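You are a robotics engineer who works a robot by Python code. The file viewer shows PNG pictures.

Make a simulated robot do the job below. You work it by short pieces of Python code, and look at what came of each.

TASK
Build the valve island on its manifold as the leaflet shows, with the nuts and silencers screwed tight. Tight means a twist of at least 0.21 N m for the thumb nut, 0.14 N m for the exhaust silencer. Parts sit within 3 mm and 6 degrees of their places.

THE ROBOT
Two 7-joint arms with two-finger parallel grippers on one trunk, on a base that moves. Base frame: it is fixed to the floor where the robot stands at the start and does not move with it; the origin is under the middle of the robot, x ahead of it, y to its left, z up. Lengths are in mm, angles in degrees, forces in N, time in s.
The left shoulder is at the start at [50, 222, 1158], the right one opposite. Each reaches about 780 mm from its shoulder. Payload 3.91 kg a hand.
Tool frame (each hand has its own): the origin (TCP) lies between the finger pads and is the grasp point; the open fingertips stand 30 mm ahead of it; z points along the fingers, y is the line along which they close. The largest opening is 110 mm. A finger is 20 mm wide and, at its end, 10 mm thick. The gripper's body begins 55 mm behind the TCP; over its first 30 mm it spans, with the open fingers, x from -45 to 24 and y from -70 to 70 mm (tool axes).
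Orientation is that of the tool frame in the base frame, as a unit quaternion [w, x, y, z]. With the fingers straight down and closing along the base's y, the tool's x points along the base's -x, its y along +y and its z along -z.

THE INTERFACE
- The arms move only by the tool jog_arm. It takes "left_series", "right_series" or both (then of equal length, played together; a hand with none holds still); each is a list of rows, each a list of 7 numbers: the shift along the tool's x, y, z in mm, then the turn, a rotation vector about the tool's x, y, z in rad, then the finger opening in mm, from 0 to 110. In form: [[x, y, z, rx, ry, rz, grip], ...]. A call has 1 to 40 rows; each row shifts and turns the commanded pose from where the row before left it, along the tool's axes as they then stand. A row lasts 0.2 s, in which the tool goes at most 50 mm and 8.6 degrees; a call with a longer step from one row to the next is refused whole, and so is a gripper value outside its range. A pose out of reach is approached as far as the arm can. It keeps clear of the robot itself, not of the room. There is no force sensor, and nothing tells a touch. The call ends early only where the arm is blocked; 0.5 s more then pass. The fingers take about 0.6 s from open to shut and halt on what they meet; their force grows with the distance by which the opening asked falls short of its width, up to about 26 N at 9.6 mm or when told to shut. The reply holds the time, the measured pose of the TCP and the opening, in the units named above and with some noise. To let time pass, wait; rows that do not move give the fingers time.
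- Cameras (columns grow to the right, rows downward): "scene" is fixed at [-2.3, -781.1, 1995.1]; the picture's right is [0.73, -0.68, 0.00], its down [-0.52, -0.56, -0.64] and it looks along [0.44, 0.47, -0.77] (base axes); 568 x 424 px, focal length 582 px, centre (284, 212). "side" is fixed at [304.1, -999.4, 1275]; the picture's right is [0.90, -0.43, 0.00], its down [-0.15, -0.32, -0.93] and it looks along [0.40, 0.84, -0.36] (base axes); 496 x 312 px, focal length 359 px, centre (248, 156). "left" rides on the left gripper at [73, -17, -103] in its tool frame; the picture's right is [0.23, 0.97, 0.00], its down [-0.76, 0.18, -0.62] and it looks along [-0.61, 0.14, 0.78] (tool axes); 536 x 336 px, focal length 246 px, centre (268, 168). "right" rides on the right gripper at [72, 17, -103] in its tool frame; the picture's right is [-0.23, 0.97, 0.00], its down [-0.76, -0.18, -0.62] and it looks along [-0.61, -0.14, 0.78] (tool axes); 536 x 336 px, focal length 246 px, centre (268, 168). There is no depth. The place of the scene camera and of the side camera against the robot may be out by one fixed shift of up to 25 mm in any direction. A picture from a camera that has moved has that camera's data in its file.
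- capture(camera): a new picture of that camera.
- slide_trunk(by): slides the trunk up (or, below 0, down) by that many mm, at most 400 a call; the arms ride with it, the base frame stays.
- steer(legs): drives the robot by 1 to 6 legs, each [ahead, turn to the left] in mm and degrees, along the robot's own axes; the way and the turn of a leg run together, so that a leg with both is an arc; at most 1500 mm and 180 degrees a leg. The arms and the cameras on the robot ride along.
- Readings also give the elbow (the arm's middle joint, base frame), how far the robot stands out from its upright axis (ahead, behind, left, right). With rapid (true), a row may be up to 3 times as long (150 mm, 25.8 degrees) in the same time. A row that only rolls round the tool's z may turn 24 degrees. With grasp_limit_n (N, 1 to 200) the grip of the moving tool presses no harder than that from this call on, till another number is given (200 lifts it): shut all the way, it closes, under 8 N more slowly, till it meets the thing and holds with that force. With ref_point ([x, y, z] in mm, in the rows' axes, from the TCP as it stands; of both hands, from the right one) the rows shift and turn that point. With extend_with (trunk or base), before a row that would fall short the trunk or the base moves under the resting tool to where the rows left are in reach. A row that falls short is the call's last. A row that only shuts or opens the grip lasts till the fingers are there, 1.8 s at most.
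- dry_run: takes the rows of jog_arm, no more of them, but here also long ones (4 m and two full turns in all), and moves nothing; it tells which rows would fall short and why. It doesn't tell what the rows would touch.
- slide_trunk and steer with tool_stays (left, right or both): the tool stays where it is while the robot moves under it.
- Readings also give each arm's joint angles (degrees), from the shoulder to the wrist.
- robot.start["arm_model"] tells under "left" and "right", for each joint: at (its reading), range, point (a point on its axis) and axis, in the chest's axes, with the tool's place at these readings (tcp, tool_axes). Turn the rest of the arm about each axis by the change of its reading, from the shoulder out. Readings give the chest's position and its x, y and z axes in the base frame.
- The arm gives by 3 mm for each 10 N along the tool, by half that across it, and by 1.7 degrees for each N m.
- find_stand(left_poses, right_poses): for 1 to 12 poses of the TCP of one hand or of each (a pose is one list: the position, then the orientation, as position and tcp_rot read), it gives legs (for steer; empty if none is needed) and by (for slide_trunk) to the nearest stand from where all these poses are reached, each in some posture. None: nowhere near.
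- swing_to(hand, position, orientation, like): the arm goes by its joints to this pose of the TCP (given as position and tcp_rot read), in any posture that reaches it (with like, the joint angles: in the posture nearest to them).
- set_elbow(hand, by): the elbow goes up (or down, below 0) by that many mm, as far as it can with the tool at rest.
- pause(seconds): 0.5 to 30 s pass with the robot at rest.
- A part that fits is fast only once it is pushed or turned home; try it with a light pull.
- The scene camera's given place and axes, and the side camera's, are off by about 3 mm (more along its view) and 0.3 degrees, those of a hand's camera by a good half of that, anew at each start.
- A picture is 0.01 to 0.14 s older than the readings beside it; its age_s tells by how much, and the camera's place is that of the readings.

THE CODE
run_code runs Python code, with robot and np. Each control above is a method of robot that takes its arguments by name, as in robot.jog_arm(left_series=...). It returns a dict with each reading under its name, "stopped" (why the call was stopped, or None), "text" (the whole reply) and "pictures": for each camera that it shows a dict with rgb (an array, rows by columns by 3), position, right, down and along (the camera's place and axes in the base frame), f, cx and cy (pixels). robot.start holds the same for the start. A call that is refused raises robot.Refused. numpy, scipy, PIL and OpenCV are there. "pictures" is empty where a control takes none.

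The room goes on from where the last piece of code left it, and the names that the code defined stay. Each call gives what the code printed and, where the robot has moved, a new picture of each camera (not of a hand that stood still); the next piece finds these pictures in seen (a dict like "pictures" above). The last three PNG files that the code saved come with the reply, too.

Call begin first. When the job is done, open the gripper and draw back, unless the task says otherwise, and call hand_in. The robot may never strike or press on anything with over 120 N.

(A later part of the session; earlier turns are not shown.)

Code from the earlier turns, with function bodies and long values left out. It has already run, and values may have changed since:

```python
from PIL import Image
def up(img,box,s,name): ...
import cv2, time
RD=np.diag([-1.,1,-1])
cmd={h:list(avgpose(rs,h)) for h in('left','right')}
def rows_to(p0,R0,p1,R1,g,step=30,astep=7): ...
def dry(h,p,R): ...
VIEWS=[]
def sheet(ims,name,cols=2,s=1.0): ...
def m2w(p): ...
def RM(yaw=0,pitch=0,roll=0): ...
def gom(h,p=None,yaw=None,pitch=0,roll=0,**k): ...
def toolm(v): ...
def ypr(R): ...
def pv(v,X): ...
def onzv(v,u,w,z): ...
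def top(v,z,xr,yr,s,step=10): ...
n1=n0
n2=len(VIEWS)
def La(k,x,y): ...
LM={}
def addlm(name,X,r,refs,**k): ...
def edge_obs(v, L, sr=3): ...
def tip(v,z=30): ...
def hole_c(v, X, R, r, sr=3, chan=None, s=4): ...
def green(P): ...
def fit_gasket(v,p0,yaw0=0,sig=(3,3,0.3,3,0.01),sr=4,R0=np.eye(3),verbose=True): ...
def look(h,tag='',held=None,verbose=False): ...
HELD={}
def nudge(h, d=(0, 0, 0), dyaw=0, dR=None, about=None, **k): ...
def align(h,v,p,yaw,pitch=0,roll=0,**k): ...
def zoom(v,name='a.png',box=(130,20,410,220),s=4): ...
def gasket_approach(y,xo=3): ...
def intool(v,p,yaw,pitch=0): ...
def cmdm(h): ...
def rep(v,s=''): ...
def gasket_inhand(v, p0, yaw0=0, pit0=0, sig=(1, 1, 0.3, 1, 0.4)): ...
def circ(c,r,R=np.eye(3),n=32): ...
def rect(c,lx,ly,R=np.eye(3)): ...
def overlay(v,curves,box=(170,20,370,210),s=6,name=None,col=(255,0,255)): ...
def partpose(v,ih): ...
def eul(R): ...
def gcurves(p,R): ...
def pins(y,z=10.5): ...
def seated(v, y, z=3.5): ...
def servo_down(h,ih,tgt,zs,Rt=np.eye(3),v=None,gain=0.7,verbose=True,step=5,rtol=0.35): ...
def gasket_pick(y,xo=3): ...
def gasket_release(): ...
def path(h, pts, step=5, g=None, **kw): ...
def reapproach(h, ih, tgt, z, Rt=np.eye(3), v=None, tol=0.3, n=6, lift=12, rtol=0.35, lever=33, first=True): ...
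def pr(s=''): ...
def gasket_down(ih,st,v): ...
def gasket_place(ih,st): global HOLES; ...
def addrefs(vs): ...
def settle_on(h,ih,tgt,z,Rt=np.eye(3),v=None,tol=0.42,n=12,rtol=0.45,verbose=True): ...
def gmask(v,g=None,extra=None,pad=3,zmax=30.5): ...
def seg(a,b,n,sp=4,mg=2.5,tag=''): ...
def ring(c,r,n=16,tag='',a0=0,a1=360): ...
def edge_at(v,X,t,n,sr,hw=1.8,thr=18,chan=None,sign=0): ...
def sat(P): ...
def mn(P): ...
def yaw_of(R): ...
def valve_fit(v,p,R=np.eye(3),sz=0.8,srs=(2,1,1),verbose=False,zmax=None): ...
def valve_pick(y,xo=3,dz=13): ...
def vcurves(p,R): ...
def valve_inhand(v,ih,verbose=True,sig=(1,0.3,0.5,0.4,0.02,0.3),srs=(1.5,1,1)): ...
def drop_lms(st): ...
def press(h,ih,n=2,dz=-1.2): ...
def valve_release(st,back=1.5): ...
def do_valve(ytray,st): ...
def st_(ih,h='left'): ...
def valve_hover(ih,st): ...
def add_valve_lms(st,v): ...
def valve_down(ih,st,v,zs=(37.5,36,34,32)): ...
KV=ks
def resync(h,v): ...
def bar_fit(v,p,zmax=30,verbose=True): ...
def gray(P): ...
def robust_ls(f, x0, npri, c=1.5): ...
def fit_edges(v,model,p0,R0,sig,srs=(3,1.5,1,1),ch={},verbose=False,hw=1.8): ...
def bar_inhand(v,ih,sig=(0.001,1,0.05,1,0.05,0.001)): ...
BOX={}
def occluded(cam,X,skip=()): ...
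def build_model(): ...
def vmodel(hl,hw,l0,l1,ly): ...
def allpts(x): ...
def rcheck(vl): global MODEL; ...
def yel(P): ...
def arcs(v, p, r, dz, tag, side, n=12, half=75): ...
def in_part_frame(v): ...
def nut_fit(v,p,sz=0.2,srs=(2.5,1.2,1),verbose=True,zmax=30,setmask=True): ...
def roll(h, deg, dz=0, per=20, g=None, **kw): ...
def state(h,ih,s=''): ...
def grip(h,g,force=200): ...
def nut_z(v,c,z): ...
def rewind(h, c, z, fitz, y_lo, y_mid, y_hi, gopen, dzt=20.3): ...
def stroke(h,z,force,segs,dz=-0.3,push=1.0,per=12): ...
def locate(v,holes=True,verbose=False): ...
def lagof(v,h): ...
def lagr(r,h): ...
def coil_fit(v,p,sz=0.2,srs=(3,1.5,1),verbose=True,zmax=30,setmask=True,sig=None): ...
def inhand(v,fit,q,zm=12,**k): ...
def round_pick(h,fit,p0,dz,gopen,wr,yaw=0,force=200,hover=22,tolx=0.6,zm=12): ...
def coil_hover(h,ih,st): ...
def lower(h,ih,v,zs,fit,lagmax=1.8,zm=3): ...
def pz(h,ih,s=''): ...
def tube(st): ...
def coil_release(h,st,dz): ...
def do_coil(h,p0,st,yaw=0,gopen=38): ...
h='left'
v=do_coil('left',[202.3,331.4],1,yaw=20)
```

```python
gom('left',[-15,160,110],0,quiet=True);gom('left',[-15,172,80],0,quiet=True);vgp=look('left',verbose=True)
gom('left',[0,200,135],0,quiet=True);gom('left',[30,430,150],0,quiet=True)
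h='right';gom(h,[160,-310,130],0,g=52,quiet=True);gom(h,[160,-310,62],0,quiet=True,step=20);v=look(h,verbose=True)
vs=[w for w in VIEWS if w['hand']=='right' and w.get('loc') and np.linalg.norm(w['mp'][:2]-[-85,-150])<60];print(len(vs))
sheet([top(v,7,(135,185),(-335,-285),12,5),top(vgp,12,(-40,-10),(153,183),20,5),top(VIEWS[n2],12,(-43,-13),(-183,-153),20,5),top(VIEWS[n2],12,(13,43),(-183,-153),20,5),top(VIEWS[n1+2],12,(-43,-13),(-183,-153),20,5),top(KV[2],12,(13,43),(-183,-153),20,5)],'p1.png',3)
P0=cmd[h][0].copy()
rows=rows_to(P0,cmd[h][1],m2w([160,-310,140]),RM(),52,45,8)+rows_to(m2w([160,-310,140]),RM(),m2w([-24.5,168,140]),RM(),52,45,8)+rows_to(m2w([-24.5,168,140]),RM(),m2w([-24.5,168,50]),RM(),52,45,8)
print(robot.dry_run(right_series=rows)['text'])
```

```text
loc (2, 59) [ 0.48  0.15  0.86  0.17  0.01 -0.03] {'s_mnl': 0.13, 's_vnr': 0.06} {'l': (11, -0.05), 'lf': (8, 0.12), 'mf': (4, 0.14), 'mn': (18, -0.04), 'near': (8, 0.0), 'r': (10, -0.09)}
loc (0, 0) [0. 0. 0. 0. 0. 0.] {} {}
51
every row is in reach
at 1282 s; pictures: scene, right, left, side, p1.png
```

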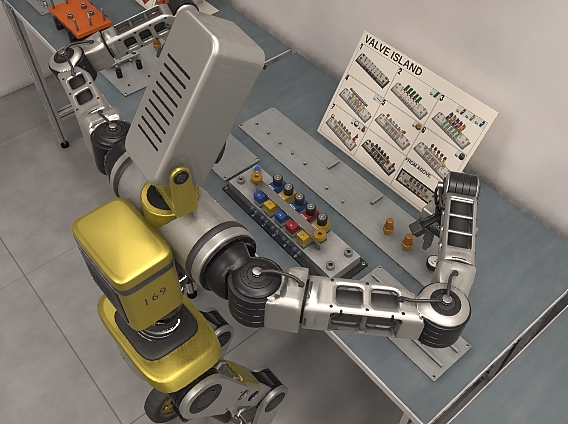

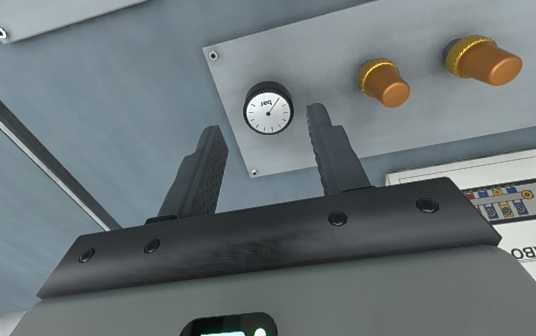

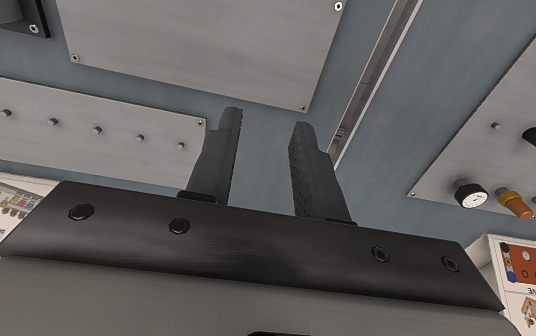

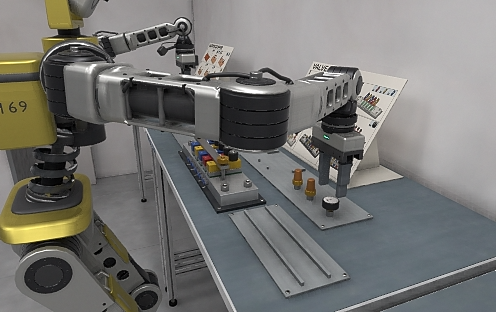

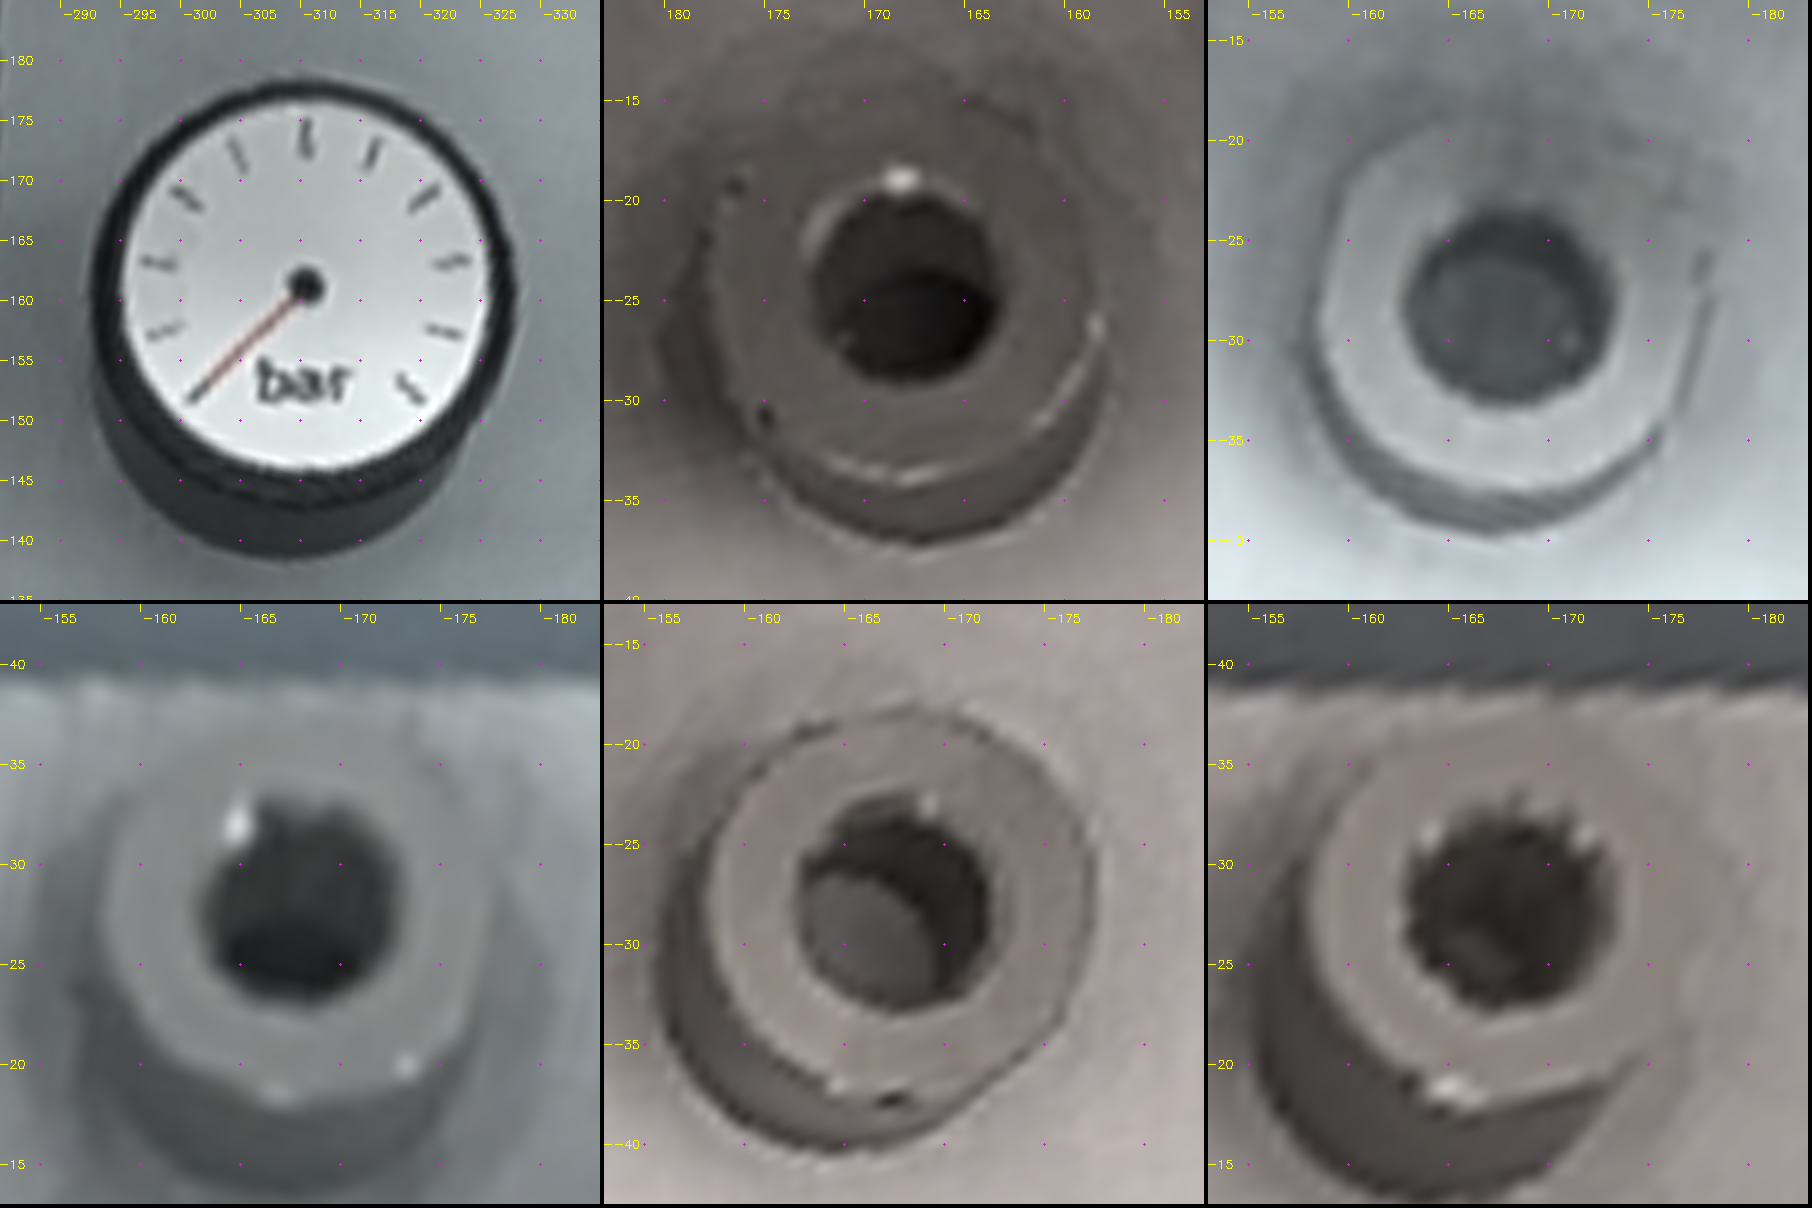

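```python
print(HELD); print(BOX); print(LM.keys() if hasattr(LM,'keys') else len(LM))
h='right';v=look(h,verbose=True);print(toolm(v)[0],v['g'],v.keys())
```

```text
{'right': None, 'left': None}
{'v1': ([np.float64(-41.51947230239998), np.float64(68.26821148207114), 0], [np.float64(40.88052769760002), np.float64(92.06821148207115), 33.6]), 't1': ([np.float64(21.180527697600017), np.float64(75.66821148207114), 34], [np.float64(30.180527697600017), np.float64(84.66821148207114), 58.3]), 'v2': ([np.float64(-41.663427906974555), np.float64(28.357711422654567), 0], [np.float64(40.73657209302545), np.float64(52.157711422654565), 33.6]), 't2': ([np.float64(21.036572093025445), np.float64(35.757711422654566), 34], [np.float64(30.036572093025445), np.float64(44.757711422654566), 58.3]), 'v3': ([np.float64(-41.469617359328126), np.float64(-11.559911854342054), 0], [np.float64(40.93038264067188), np.float64(12.240088145657946), 33.6]), 't3': ([np.float64(21.230382640671873), np.float64(-4.159911854342054), 34], [np.float64(30.230382640671873), np.float64(4.840088145657946), 58.3]), 'v4': ([np.float64(-41.5181174715634), np.float64(-51.706237475831514), 0], [np.float64(40.881882528436606), np.float64(-27.906237475831517), 33.6]), 't4': ([np.float64(21.181882528436603), np.float64(-44.306237475831516), 34], [np.float64(30.181882528436603), np.float64(-35.306237475831516), 58.3]), 'v5': ([np.float64(-41.85694227830097), np.float64(-91.78207491404714), 0], [np.float64(40.543057721699036), np.float64(-67.98207491404713), 33.6]), 't5': ([np.float64(20.843057721699033), np.float64(-84.38207491404714), 34], [np.float64(29.843057721699033), np.float64(-75.38207491404714), 58.3]), 'stud-1': ([-18.5, -118.5, 0], [-9.5, -109.5, 54]), 'stud1': ([-18.5, 109.5, 0], [-9.5, 118.5, 54]), 'man': ([-45.5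, -189.5, -27], [45.3, 189.5, -0.5]), 'bar': ([-25, -128, 34], [-3, 128, 41.7]), 'nutL': ([-28, 100, 42], [0, 128, 57.7]), 'nutR': ([-28, -128, 42], [0, -100, 57.4]), 'c4': ([np.float64(12.63184578656869), np.float64(-52.06316239046092), 34], [np.float64(37.23184578656869), np.float64(-27.46316239046092), 56]), 'c5': ([np.float64(12.292961281229069), np.float64(-92.11228784911111), 34], [np.float64(36.89296128122907), np.float64(-67.51228784911112), 56]), 'c3': ([np.float64(12.680282625615), np.float64(-11.888843222942416), 34], [np.float64(37.280282625615), np.float64(12.711156777057585), 56]), 'c2': ([np.float64(12.48636687328542), np.float64(28.059512968596916), 34], [np.float64(37.08636687328542), np.float64(52.659512968596914), 56]), 'c1': ([np.float64(12.630398831466358), np.float64(67.94888194223635), 34], [np.float64(37.23039883146636), np.float64(92.54888194223635), 56])}
dict_keys(['s_mnr', 's_gnl', 's_gfl', 's_mnl', 's_vnr', 's_vfr', 's_pnr', 's_pnl', 'p1', 'p2', 'p5', 'p6', 'p7', 'portNR', 'portFR', 'portG', 'plug', 'fit0', 'fit1', 'fit2', 'fit3', 'fit4'])
loc (0, 0) [0. 0. 0. 0. 0. 0.] {} {}
[ 159.19 -312.1    61.99] 51.8 dict_keys(['position', 'right', 'down', 'along', 'f', 'cx', 'cy', 'age_s', 'rgb', 'hand', 'p', 'R', 'cp', 'cR', 'tag', 'q', 'g', 'chest', 'chax', 'held', 'mp', 'mR', 'mask', 'nlm', 'loc'])
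at 1282 s; pictures: scene, side
```

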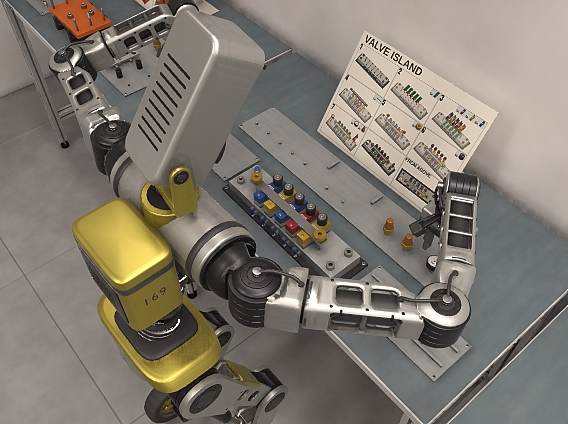

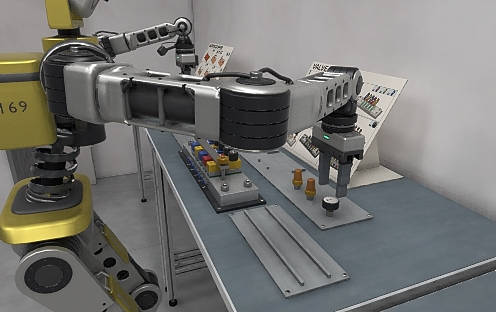

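```python
pg=np.array([160.5,-310.2,6.65])
Image.fromarray(cv2.resize(v['rgb'],None,fx=2,fy=2,interpolation=cv2.INTER_CUBIC)).save('a.png')
uv=pv(v,[pg])[0];print(uv)
b=(int(uv[0])-60,max(0,int(uv[1])-50),int(uv[0])+60,int(uv[1])+70)
i1=overlay(v,[],b,7);i2=overlay(v,[circ(pg,17.5),circ(pg,15.4),circ(pg+[0,0,-17],17.5)],b,7)
sheet([i1,i2],'b.png')
Image.fromarray(top(v,6.65,(135,185),(-335,-285),16,5)).save('c.png')
```

```text
[268.2  111.94]
at 1282 s; pictures: a.png, b.png, c.png
```

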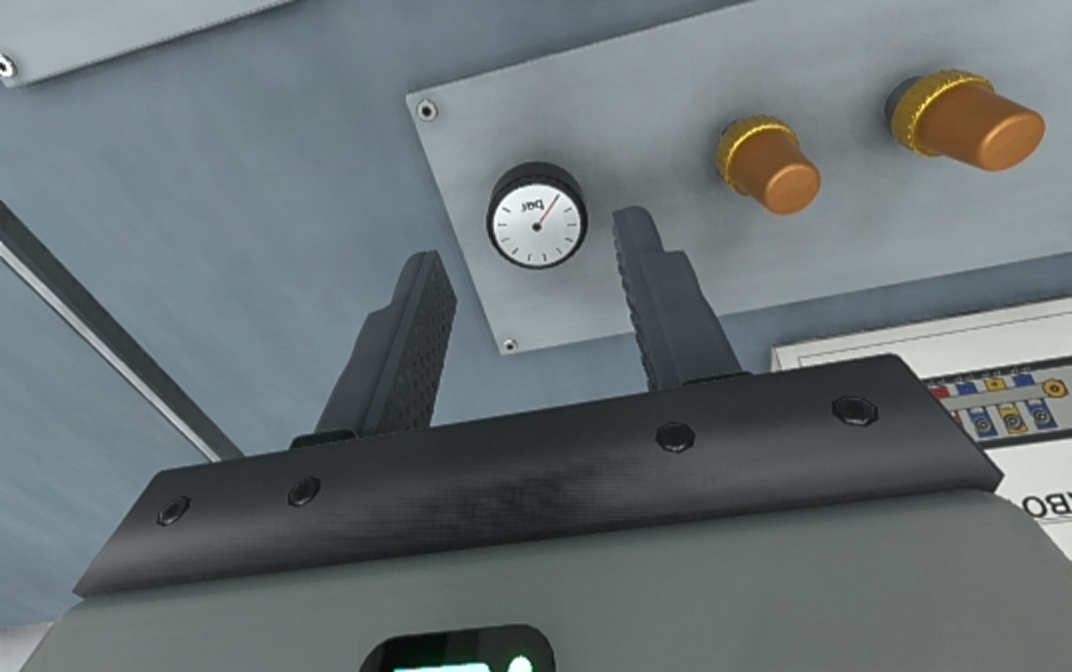

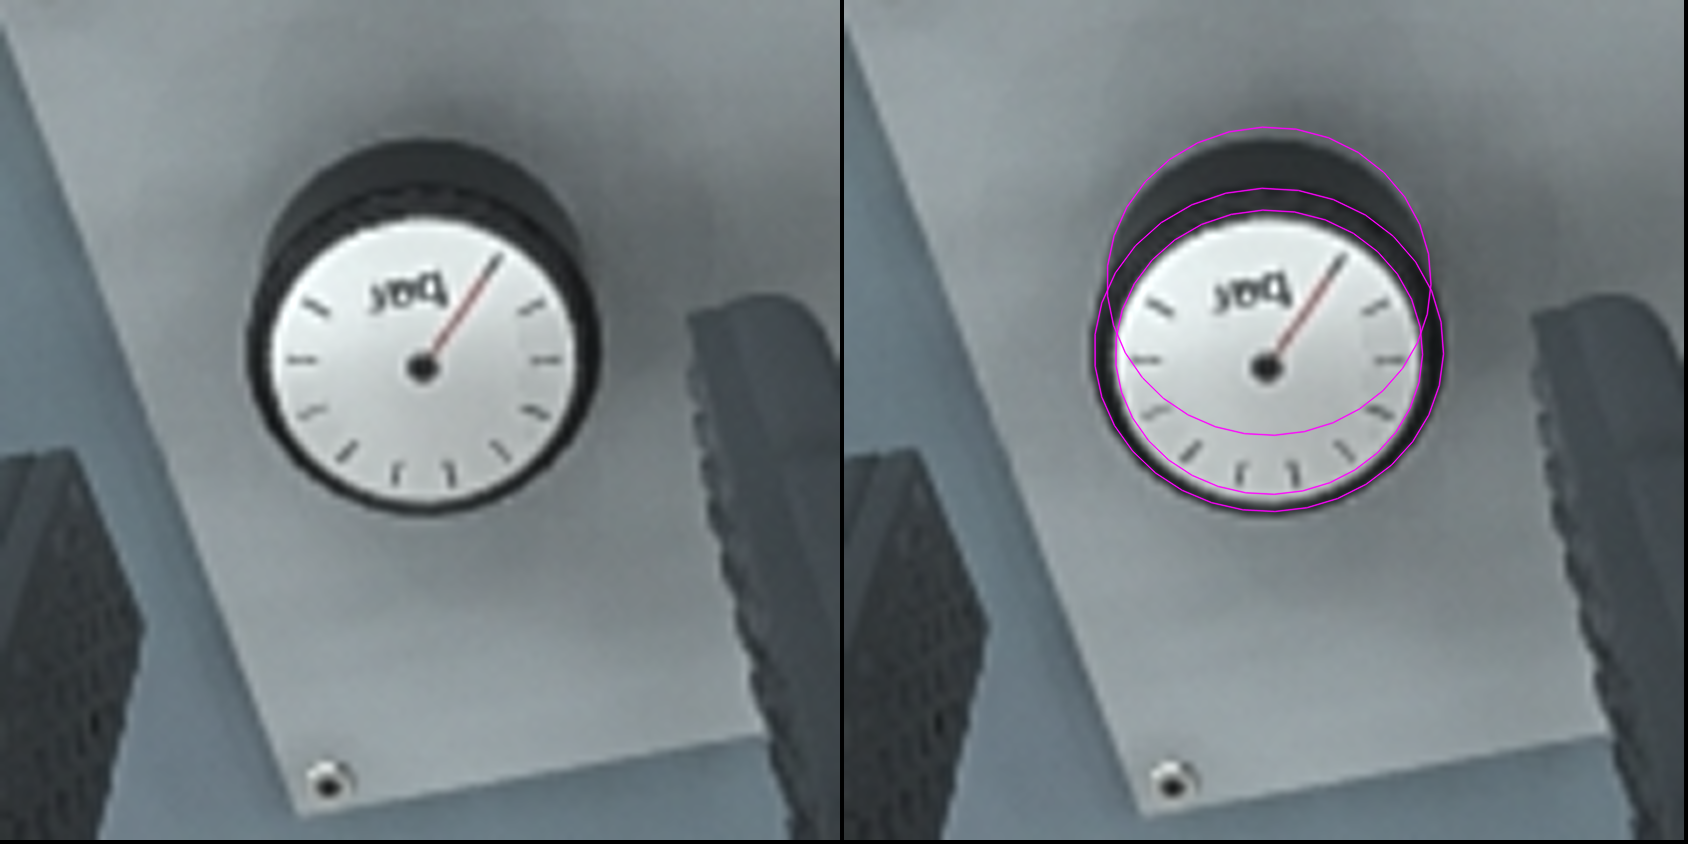

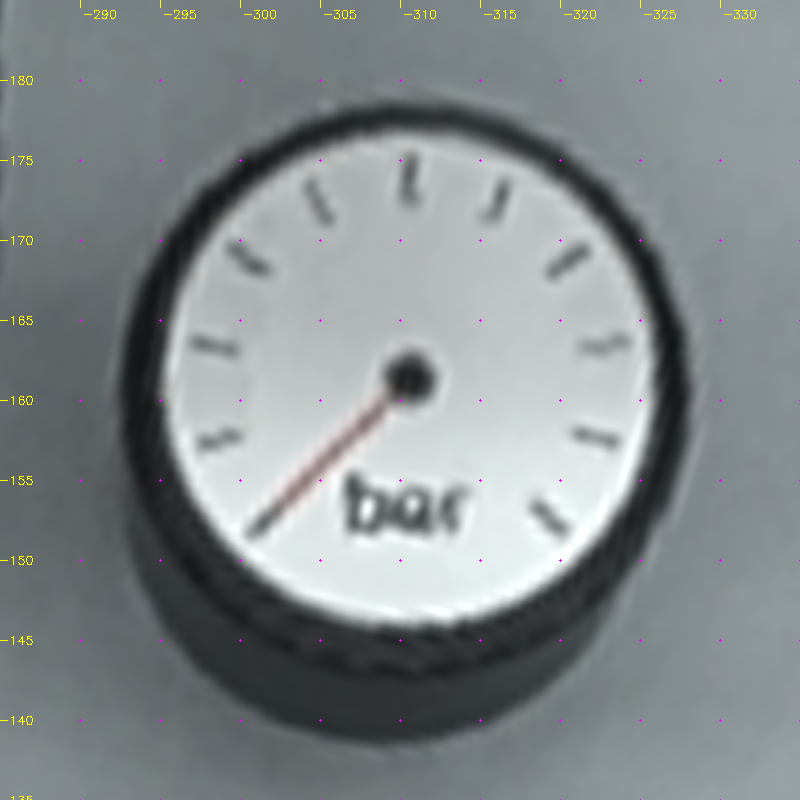

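```python
def gauge_fit(v,p,sz=0.2,srs=(2.5,1.2,1),verbose=True,zmax=30,setmask=True,sig=None):
    if setmask:v['mask']=gmask(v,pad=1,zmax=zmax)
    M=ring([0,0,0],15.35,36,'dial')
    ch={'dial':dict(chan=gray,sign=-1)}
    p,R,n=fit_edges(v,M,p,np.eye(3),sig or (3,3,sz,1e-3,1e-3,1e-3),srs=srs,ch=ch,hw=0.8,verbose=verbose);return p
def gauge_yaw(v,p):
    a=np.arange(-150,150,0.25);rr=np.linspace(11.6,13.6,5)
    X=np.array([[p[0]+r*np.cos(np.radians(t)),p[1]+r*np.sin(np.radians(t)),p[2]] for t in a for r in rr])
    uv=pv(v,X).astype(np.float32);g=v['rgb'].astype(np.float32).mean(2)
    s=cv2.remap(g,uv[:,0].reshape(len(a),-1),uv[:,1].reshape(len(a),-1),cv2.INTER_CUBIC).mean(1)
    best=[]
    for d in np.arange(-13,13,0.25):
        best.append((np.interp(np.arange(-4,5)*27+d,a,s).sum(),d))
    return min(best)[1]
p=gauge_fit(v,pg);print(p,gauge_yaw(v,p))
p2=gauge_fit(v,p,sz=5);print(p2)
v,q=round_pick(h,gauge_fit,p,15,50,(31,38),yaw=0,hover=22,zm=3)
zoom(v,'a.png')
```

```text
fit [ 161.3  -310.56    6.73] [ 0. -0. -0.] 36 rms 0.08 {'dial': (36, 0.04)}
[ 161.3  -310.56    6.73] 0.25
fit [ 161.17 -310.53    7.02] [ 0.  0. -0.] 36 rms 0.07 {'dial': (36, 0.01)}
[ 161.17 -310.53    7.02]
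 in tool [-0.27  0.88 24.8 ] (0, 0)
 in tool [-0.27 -0.21 14.94] (0, 0)
fit [ 160.66 -310.43    6.66] [-0. -0.  0.] 33 rms 0.11 {'dial': (33, -0.01)}
gripped 34.6 [-0.26 -0.29 14.76] [ 160.44 -310.12   21.42]
at 1288 s; pictures: scene, right, side, a.png
```

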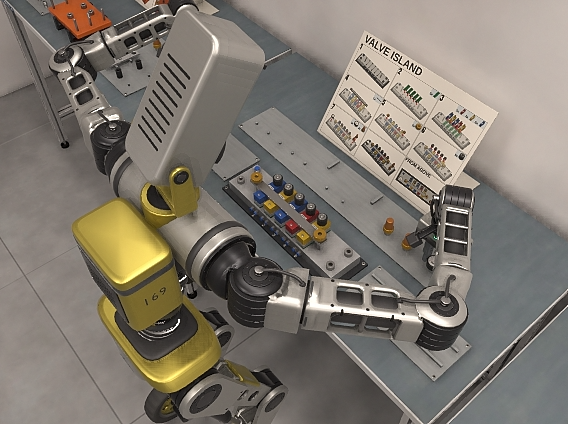

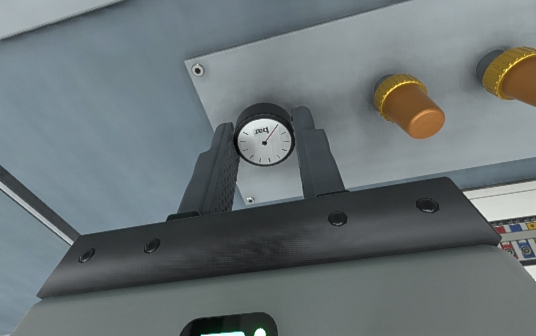

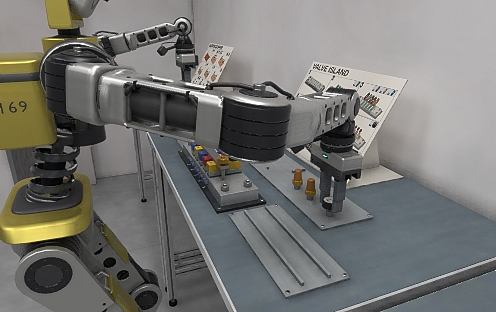

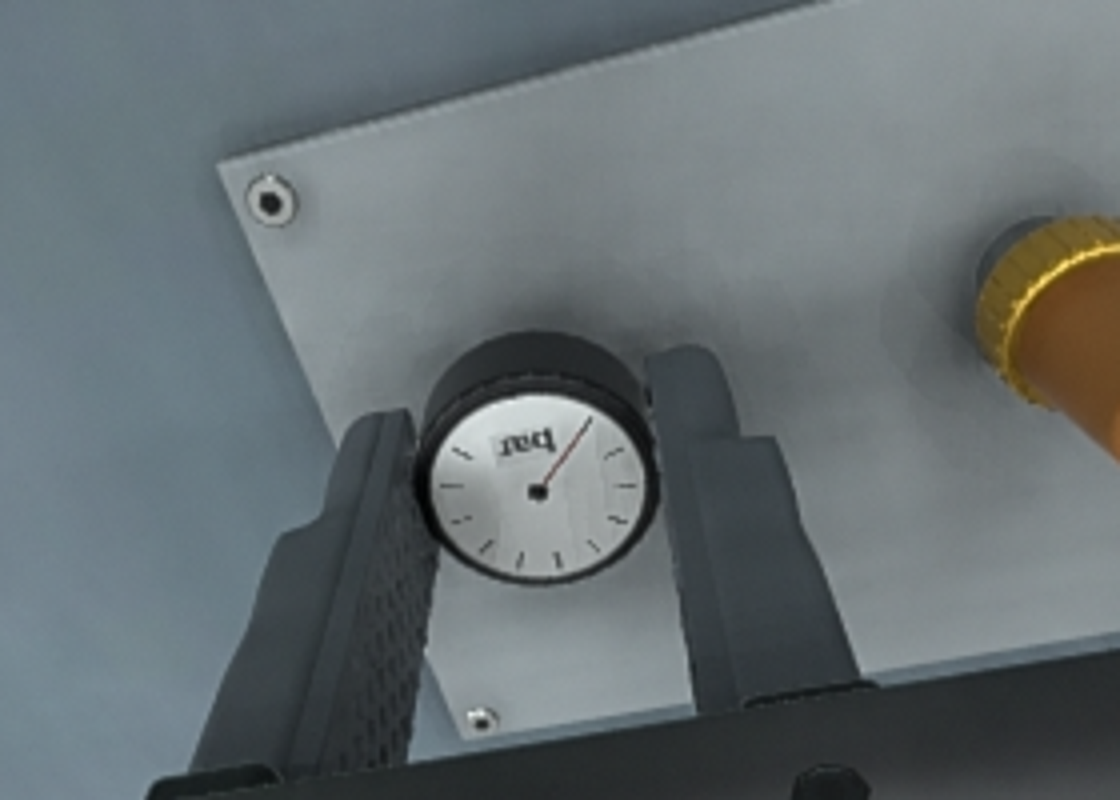

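```python
for d in (4,8,25):
    nudge(h,[0,0,d],step=4);v=look(h);qq=inhand(v,gauge_fit,q,zm=3,verbose=False);print(d,toolm(v)[0],v['g'],qq, inhand(v,gauge_fit,q,zm=3,verbose=False,sz=3))
w=in_part_frame(v);print(gauge_yaw(w,RD@qq))
r=robot.capture(camera='side');im=r['pictures']['side']['rgb'];up(im,(290,140,370,230),10,'a.png')
```

```text
4 [ 161.01 -308.93   24.89] 34.6 [-0.28 -0.29 14.79] [-0.3  -0.29 14.82]
8 [ 160.63 -308.84   33.04] 34.6 [-0.28 -0.29 14.79] [-0.31 -0.29 14.84]
25 [ 161.65 -309.06   57.66] 34.6 [-0.28 -0.29 14.79] [-0.3  -0.3  14.83]
0.5
at 1293 s; pictures: scene, right, side, a.png
```

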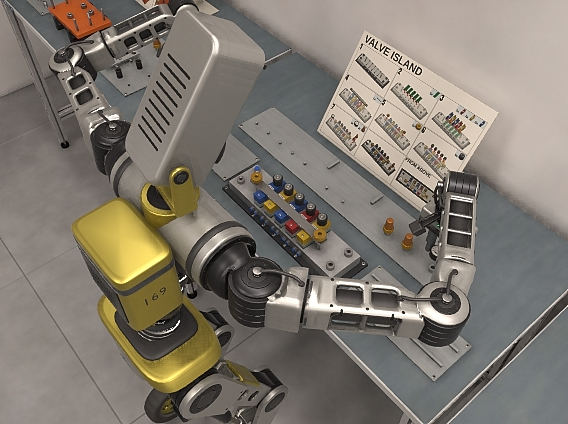

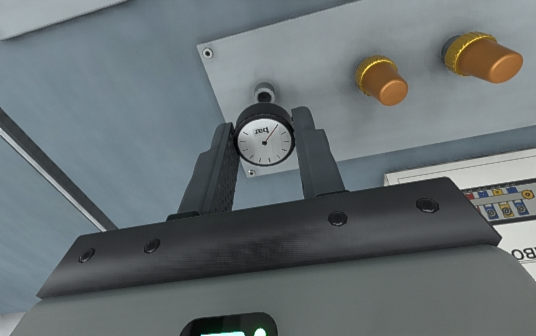

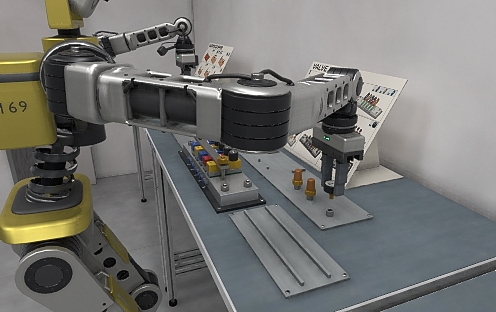

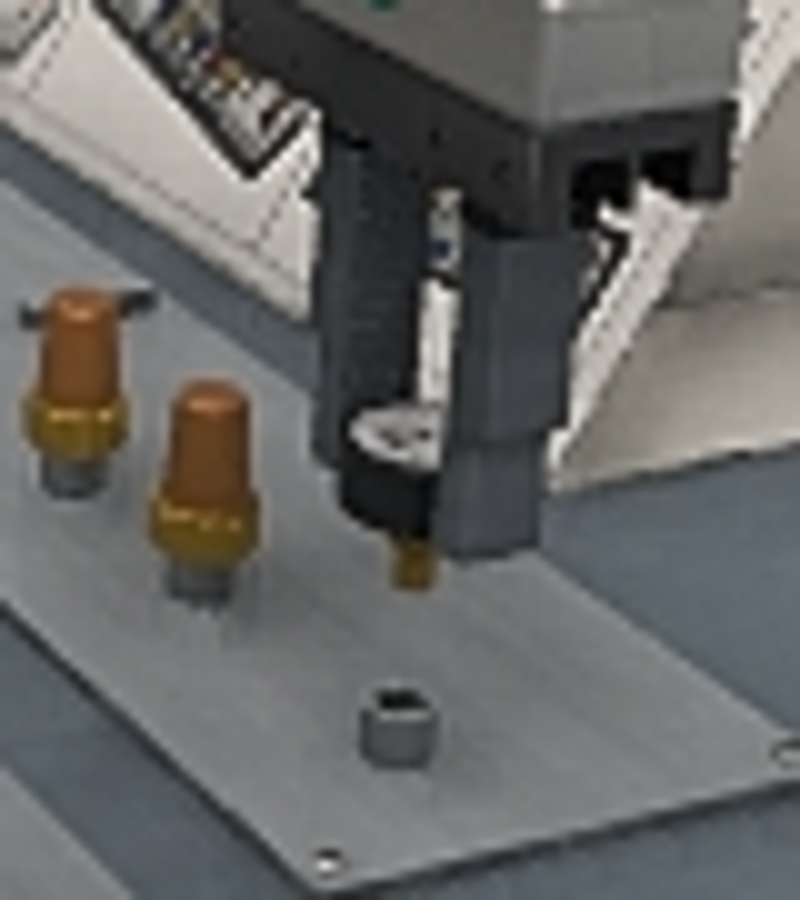

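```python
ihg=(np.array([-0.29,-0.29,14.8]),RD.copy())
HELD['right']=[((-19,19),(-19,19),(13,33)),((-8,8),(-8,8),(30,53))]
print(LM['portG'])
gom(h,[160,-310,145],0,quiet=True,step=20)
gom(h,[60,-100,145],0,quiet=True,step=30)
gom(h,[-24,168,145],0,quiet=True,step=30)
v=look(h,verbose=True);resync(h,v);print(toolm(v)[0],v['q'],inhand(v,gauge_fit,ihg[0],zm=3,verbose=False))
zoom(v,'a.png')
```

```text
,
       [ 0.  ,  0.  , -1.  ]]), 'tag': '', 'q': [97.7, 28.5, -99.1, 117.5, -86.5, 82.0, -92.7], 'g': 30.3, 'chest': [262.7, -149.3, 1159.8], 'chax': [[0.9991, -0.0417, 0.0], [0.0417, 0.9991, 0.0], [0.0, 0.0, 1.0]], 'held': None, 'mp': array([-68.25,  23.71, 169.38]), 'mR': array([[-0.23,  0.76,  0.61],
       [ 0.97,  0.18,  0.14],
       [-0.  ,  0.62, -0.78]]), 'mask': array([[ True,  True,  True, ...,  True,  True,  True],
       [ True, False, False, ..., False, False,  True],
       [ True, False, False, ..., False, False,  True],
       ...,
       [ True,  True,  True, ...,  True,  True,  True],
       [ True,  True,  True, ...,  True,  True,  True],
       [ True,  True,  True, ...,  True,  True,  True]], shape=(336, 536)), 'nlm': (18, 29), 'loc': True}, {'position': array([ 536.6, -153.6, 1067.5]), 'right': array([-0.17,  0.99, -0.  ]), 'down': array([0.77, 0.13, 0.62]), 'along': array([ 0.61,  0.11, -0.78]), 'f': 245.6, 'cx': 268.0, 'cy': 168.0, 'age_s': 0.031, 'rgb': array([[[115, 109, 107],
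        [115, 108, 107],
        [112, 106, 104],
        ...,
        [105, 111, 112],
        [103, 109, 111],
        [102, 108, 110]],

       [[120, 114, 111],
        [119, 112, 111],
        [118, 112, 110],
        ...,
        [103, 108, 109],
        [103, 108, 110],
        [101, 107, 109]],

       [[115, 109, 106],
        [116, 110, 108],
        [117, 111, 109],
        ...,
        [103, 108, 110],
        [102, 108, 109],
        [104, 109, 110]],

       ...,

       [[118, 110, 104],
        [119, 112, 106],
        [116, 109, 103],
        ...,
        [118, 123, 127],
        [120, 125, 129],
        [122, 128, 132]],

       [[122, 114, 108],
        [120, 113, 107],
        [119, 113, 106],
        ...,
        [122, 128, 131],
        [123, 128, 133],
        [122, 127, 133]],

       [[119, 110, 106],
        [118, 110, 104],
        [117, 110, 104],
        ...,
        [120, 127, 130],
        [120, 127, 131],
        [120, 125, 131]]], shape=(336, 536, 3), dtype=uint8), 'hand': 'left', 'p': array([ 611.1, -139.4,  964.4]), 'R': array([[-1.  ,  0.06, -0.  ],
       [ 0.06,  1.  , -0.  ],
       [-0.  , -0.  , -1.  ]]), 'cp': array([ 609.6 , -145.23,  963.2 ]), 'cR': array([[-1.  ,  0.06,  0.  ],
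       [ 0.06,  1.  ,  0.  ],
       [ 0.  ,  0.  , -1.  ]]), 'tag': '', 'q': [92.9, 21.3, -93.6, 112.8, -88.5, 86.5, -89.6], 'g': 30.4, 'chest': [262.6, -150.8, 1157.0], 'chax': [[0.9991, -0.0417, 0.0], [0.0417, 0.9991, 0.0], [0.0, 0.0, 1.0]], 'held': None, 'mp': array([-67.97, -14.83, 168.37]), 'mR': array([[-0.23,  0.76,  0.61],
       [ 0.97,  0.18,  0.14],
       [-0.  ,  0.62, -0.78]]), 'mask': array([[ True,  True,  True, ...,  True,  True,  True],
       [ True, False, False, ..., False, False,  True],
       [ True, False, False, ..., False, False,  True],
       ...,
       [ True,  True,  True, ...,  True,  True,  True],
       [ True,  True,  True, ...,  True,  True,  True],
       [ True,  True,  True, ...,  True,  True,  True]], shape=(336, 536)), 'nlm': (14, 32), 'loc': True}, {'position': array([ 528.3, -150.6, 1113.5]), 'right': array([-0.17,  0.99, -0.  ]), 'down': array([0.77, 0.13, 0.62]), 'along': array([ 0.62,  0.11, -0.78]), 'f': 245.6, 'cx': 268.0, 'cy': 168.0, 'age_s': 0.028, 'rgb': array([[[122, 120, 118],
        [ 65,  63,  62],
        [ 39,  38,  38],
        ...,
        [ 98, 104, 104],
        [ 99, 104, 106],
        [ 98, 102, 105]],

       [[126, 123, 121],
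        [ 74,  72,  71],
        [ 42,  42,  41],
        ...,
        [ 99, 105, 106],
        [ 98, 103, 105],
        [ 97, 100, 103]],

       [[140, 138, 136],
        [117, 115, 113],
        [ 48,  48,  47],
        ...,
        [ 99, 104, 106],
        [ 99, 103, 105],
        [ 99, 103, 105]],

       ...,

       [[105, 102,  96],
        [105, 101,  96],
        [107, 103,  98],
        ...,
        [174, 162, 158],
        [173, 162, 157],
        [174, 164, 158]],

       [[105, 101,  96],
        [106, 102,  97],
        [107, 103,  97],
        ...,
        [173, 161, 157],
        [173, 162, 157],
        [175, 164, 158]],

       [[105, 101,  96],
        [107, 103,  97],
        [109, 105,  98],
        ...,
        [173, 162, 158],
        [174, 163, 159],
        [179, 167, 162]]], shape=(336, 536, 3), dtype=uint8), 'hand': 'left', 'p': array([ 602.1, -136.3, 1009.8]), 'R': array([[-1.  ,  0.06, -0.  ],
       [ 0.06,  1.  , -0.  ],
       [-0.  , -0.  , -1.  ]]), 'cp': array([ 601.8 , -141.64, 1011.04]), 'cR': array([[-1.  ,  0.06,  0.  ],
       [ 0.06,  1.  ,  0.  ],
       [ 0.  ,  0.  , -1.  ]]), 'tag': 'key', 'q': [90.6, 21.9, -83.2, 114.8, -86.7, 96.0, -87.9], 'g': 0.0, 'chest': [262.7, -149.2, 1163.4], 'chax': [[0.9991, -0.0417, 0.0], [0.0417, 0.9991, 0.0], [0.0, 0.0, 1.0]], 'held': None, 'mp': array([-77.15, -10.44, 214.97]), 'mR': array([[-0.23,  0.76,  0.61],
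       [ 0.97,  0.18,  0.14],
       [-0.  ,  0.62, -0.78]]), 'nlm': (10, 324), 'loc': True, 'mask': array([[ True,  True,  True, ...,  True,  True,  True],
       [ True, False, False, ..., False, False,  True],
       [ True, False, False, ..., False, False,  True],
       ...,
       [ True,  True,  True, ...,  True,  True,  True],
       [ True,  True,  True, ...,  True,  True,  True],
       [ True,  True,  True, ...,  True,  True,  True]], shape=(336, 536))}, {'position': array([ 533.6,  -60.3, 1108.6]), 'right': array([-0.17,  0.99, -0.  ]), 'down': array([0.77, 0.13, 0.62]), 'along': array([ 0.61,  0.11, -0.78]), 'f': 245.6, 'cx': 268.0, 'cy': 168.0, 'age_s': 0.021, 'rgb': array([[[205, 165,  61],
        [206, 165,  62],
        [205, 164,  62],
        ...,
        [101, 106, 111],
        [100, 105, 111],
        [103, 107, 112]],

       [[205, 163,  61],
        [205, 163,  62],
        [205, 163,  61],
        ...,
        [100, 105, 110],
        [101, 106, 111],
        [101, 106, 110]],

       [[205, 164,  61],
        [207, 164,  63],
        [205, 163,  61],
        ...,
        [101, 106, 110],
        [100, 106, 110],
        [100, 106, 110]],

       ...,

       [[111, 103,  98],
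        [113, 106, 100],
        [112, 106, 100],
        ...,
        [152, 141, 135],
        [154, 142, 136],
        [151, 139, 134]],

       [[112, 105,  99],
        [112, 106, 100],
        [112, 106,  99],
        ...,
        [153, 142, 136],
        [153, 141, 136],
        [153, 140, 136]],

       [[112, 107, 100],
        [113, 107, 100],
        [113, 107, 101],
        ...,
        [153, 142, 136],
        [154, 143, 137],
        [155, 142, 137]]], shape=(336, 536, 3), dtype=uint8), 'hand': 'left', 'p': array([ 608. ,  -47.3, 1005.7]), 'R': array([[-1.  ,  0.06, -0.  ],
       [ 0.06,  1.  , -0.  ],
       [-0.  , -0.  , -1.  ]]), 'cp': array([ 607.23,  -51.8 , 1006.04]), 'cR': array([[-1.  ,  0.06,  0.  ],
       [ 0.06,  1.  ,  0.  ],
       [ 0.  ,  0.  , -1.  ]]), 'tag': 'key', 'q': [88.8, 40.3, -81.9, 124.1, -86.7, 96.5, -97.1], 'g': 0.0, 'chest': [262.7, -149.2, 1163.4], 'chax': [[0.9991, -0.0417, 0.0], [0.0417, 0.9991, 0.0], [0.0, 0.0, 1.0]], 'held': None, 'mp': array([-76.65,  78.97, 210.18]), 'mR': array([[-0.23,  0.76,  0.61],
       [ 0.97,  0.18,  0.14],
       [-0.  ,  0.62, -0.78]]), 'nlm': (8, 282), 'loc': True, 'mask': array([[ True,  True,  True, ...,  True,  True,  True],
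       [ True, False, False, ..., False, False,  True],
       [ True, False, False, ..., False, False,  True],
       ...,
       [ True,  True,  True, ...,  True,  True,  True],
       [ True,  True,  True, ...,  True,  True,  True],
       [ True,  True,  True, ...,  True,  True,  True]], shape=(336, 536))}], 'amax': 15}
loc (7, 120) [ 0.01 -0.3   0.62  0.28 -0.14  0.05] {'s_gfl': 0.16, 's_mnl': 0.27, 's_vnr': 0.28, 's_pnl': 0.26, 'fit1': 0.74, 'fit2': 0.18, 'fit3': 0.24} {'l': (23, 0.02), 'lf': (20, 0.36), 'mn': (39, -0.09), 'near': (19, 0.07), 'r': (19, -0.21)}
[-20.9  167.53 145.88] [99.0, -21.0, -84.7, 70.6, -82.6, 94.7, -86.5] [-0.31 -0.29 14.8 ]
at 1299 s; pictures: scene, right, side, a.png
```

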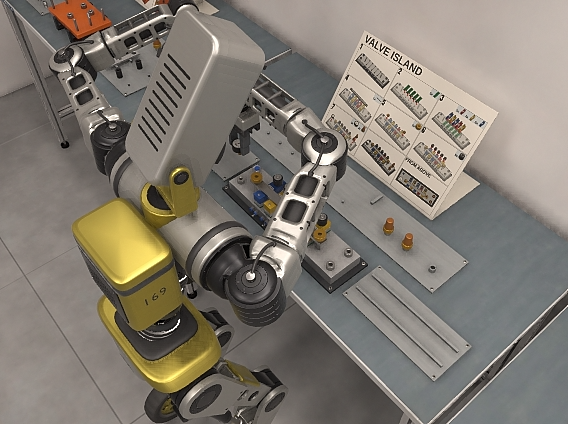

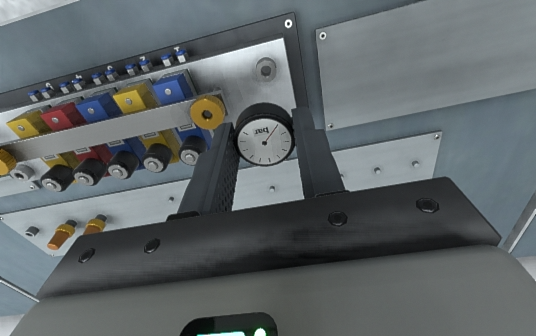

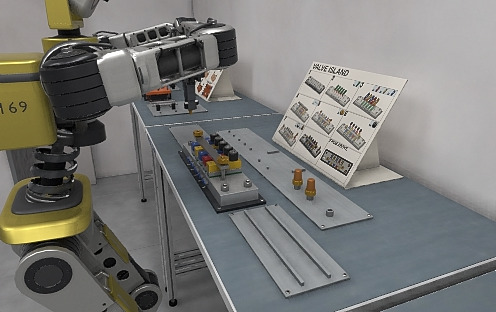

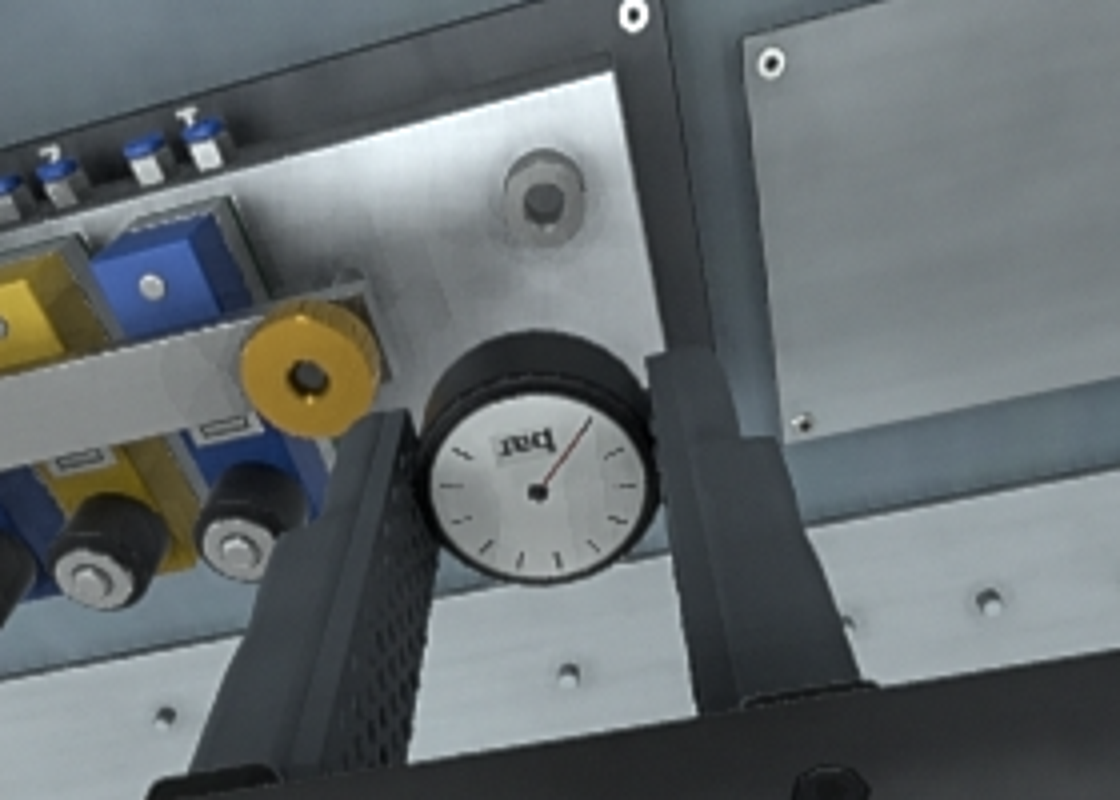

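```python
gom(h,[-24,168,112],0,quiet=True,step=15)
v=look(h,verbose=True);resync(h,v);print(toolm(v)[0],ypr(toolm(v)[1]))
pp=np.array([-24.1,168,12])
uv=pv(v,[pp])[0];b=(int(uv[0])-40,max(0,int(uv[1])-40),int(uv[0])+40,int(uv[1])+40)
sheet([overlay(v,[],b,10),overlay(v,[circ(pp,10),circ(pp,4.9),circ(pp-[0,0,12],10)],b,10)],'a.png')
Image.fromarray(top(v,12,(-44,-4),(148,188),20,2)).save('b.png')
```

```text
loc (6, 109) [ 0.23  0.01  0.76 -0.02 -0.11  0.14] {'s_mnl': 0.28, 's_vnr': 0.35, 's_pnl': 0.12, 'fit2': 0.4, 'fit3': 0.31, 'fit4': 0.34} {'l': (21, 0.04), 'lf': (19, 0.35), 'mn': (34, -0.1), 'near': (16, 0.13), 'r': (19, -0.23)}
[-24.84 169.39 110.92] [-0.17 -0.03  0.08]
at 1300 s; pictures: scene, right, side, a.png, b.png
```

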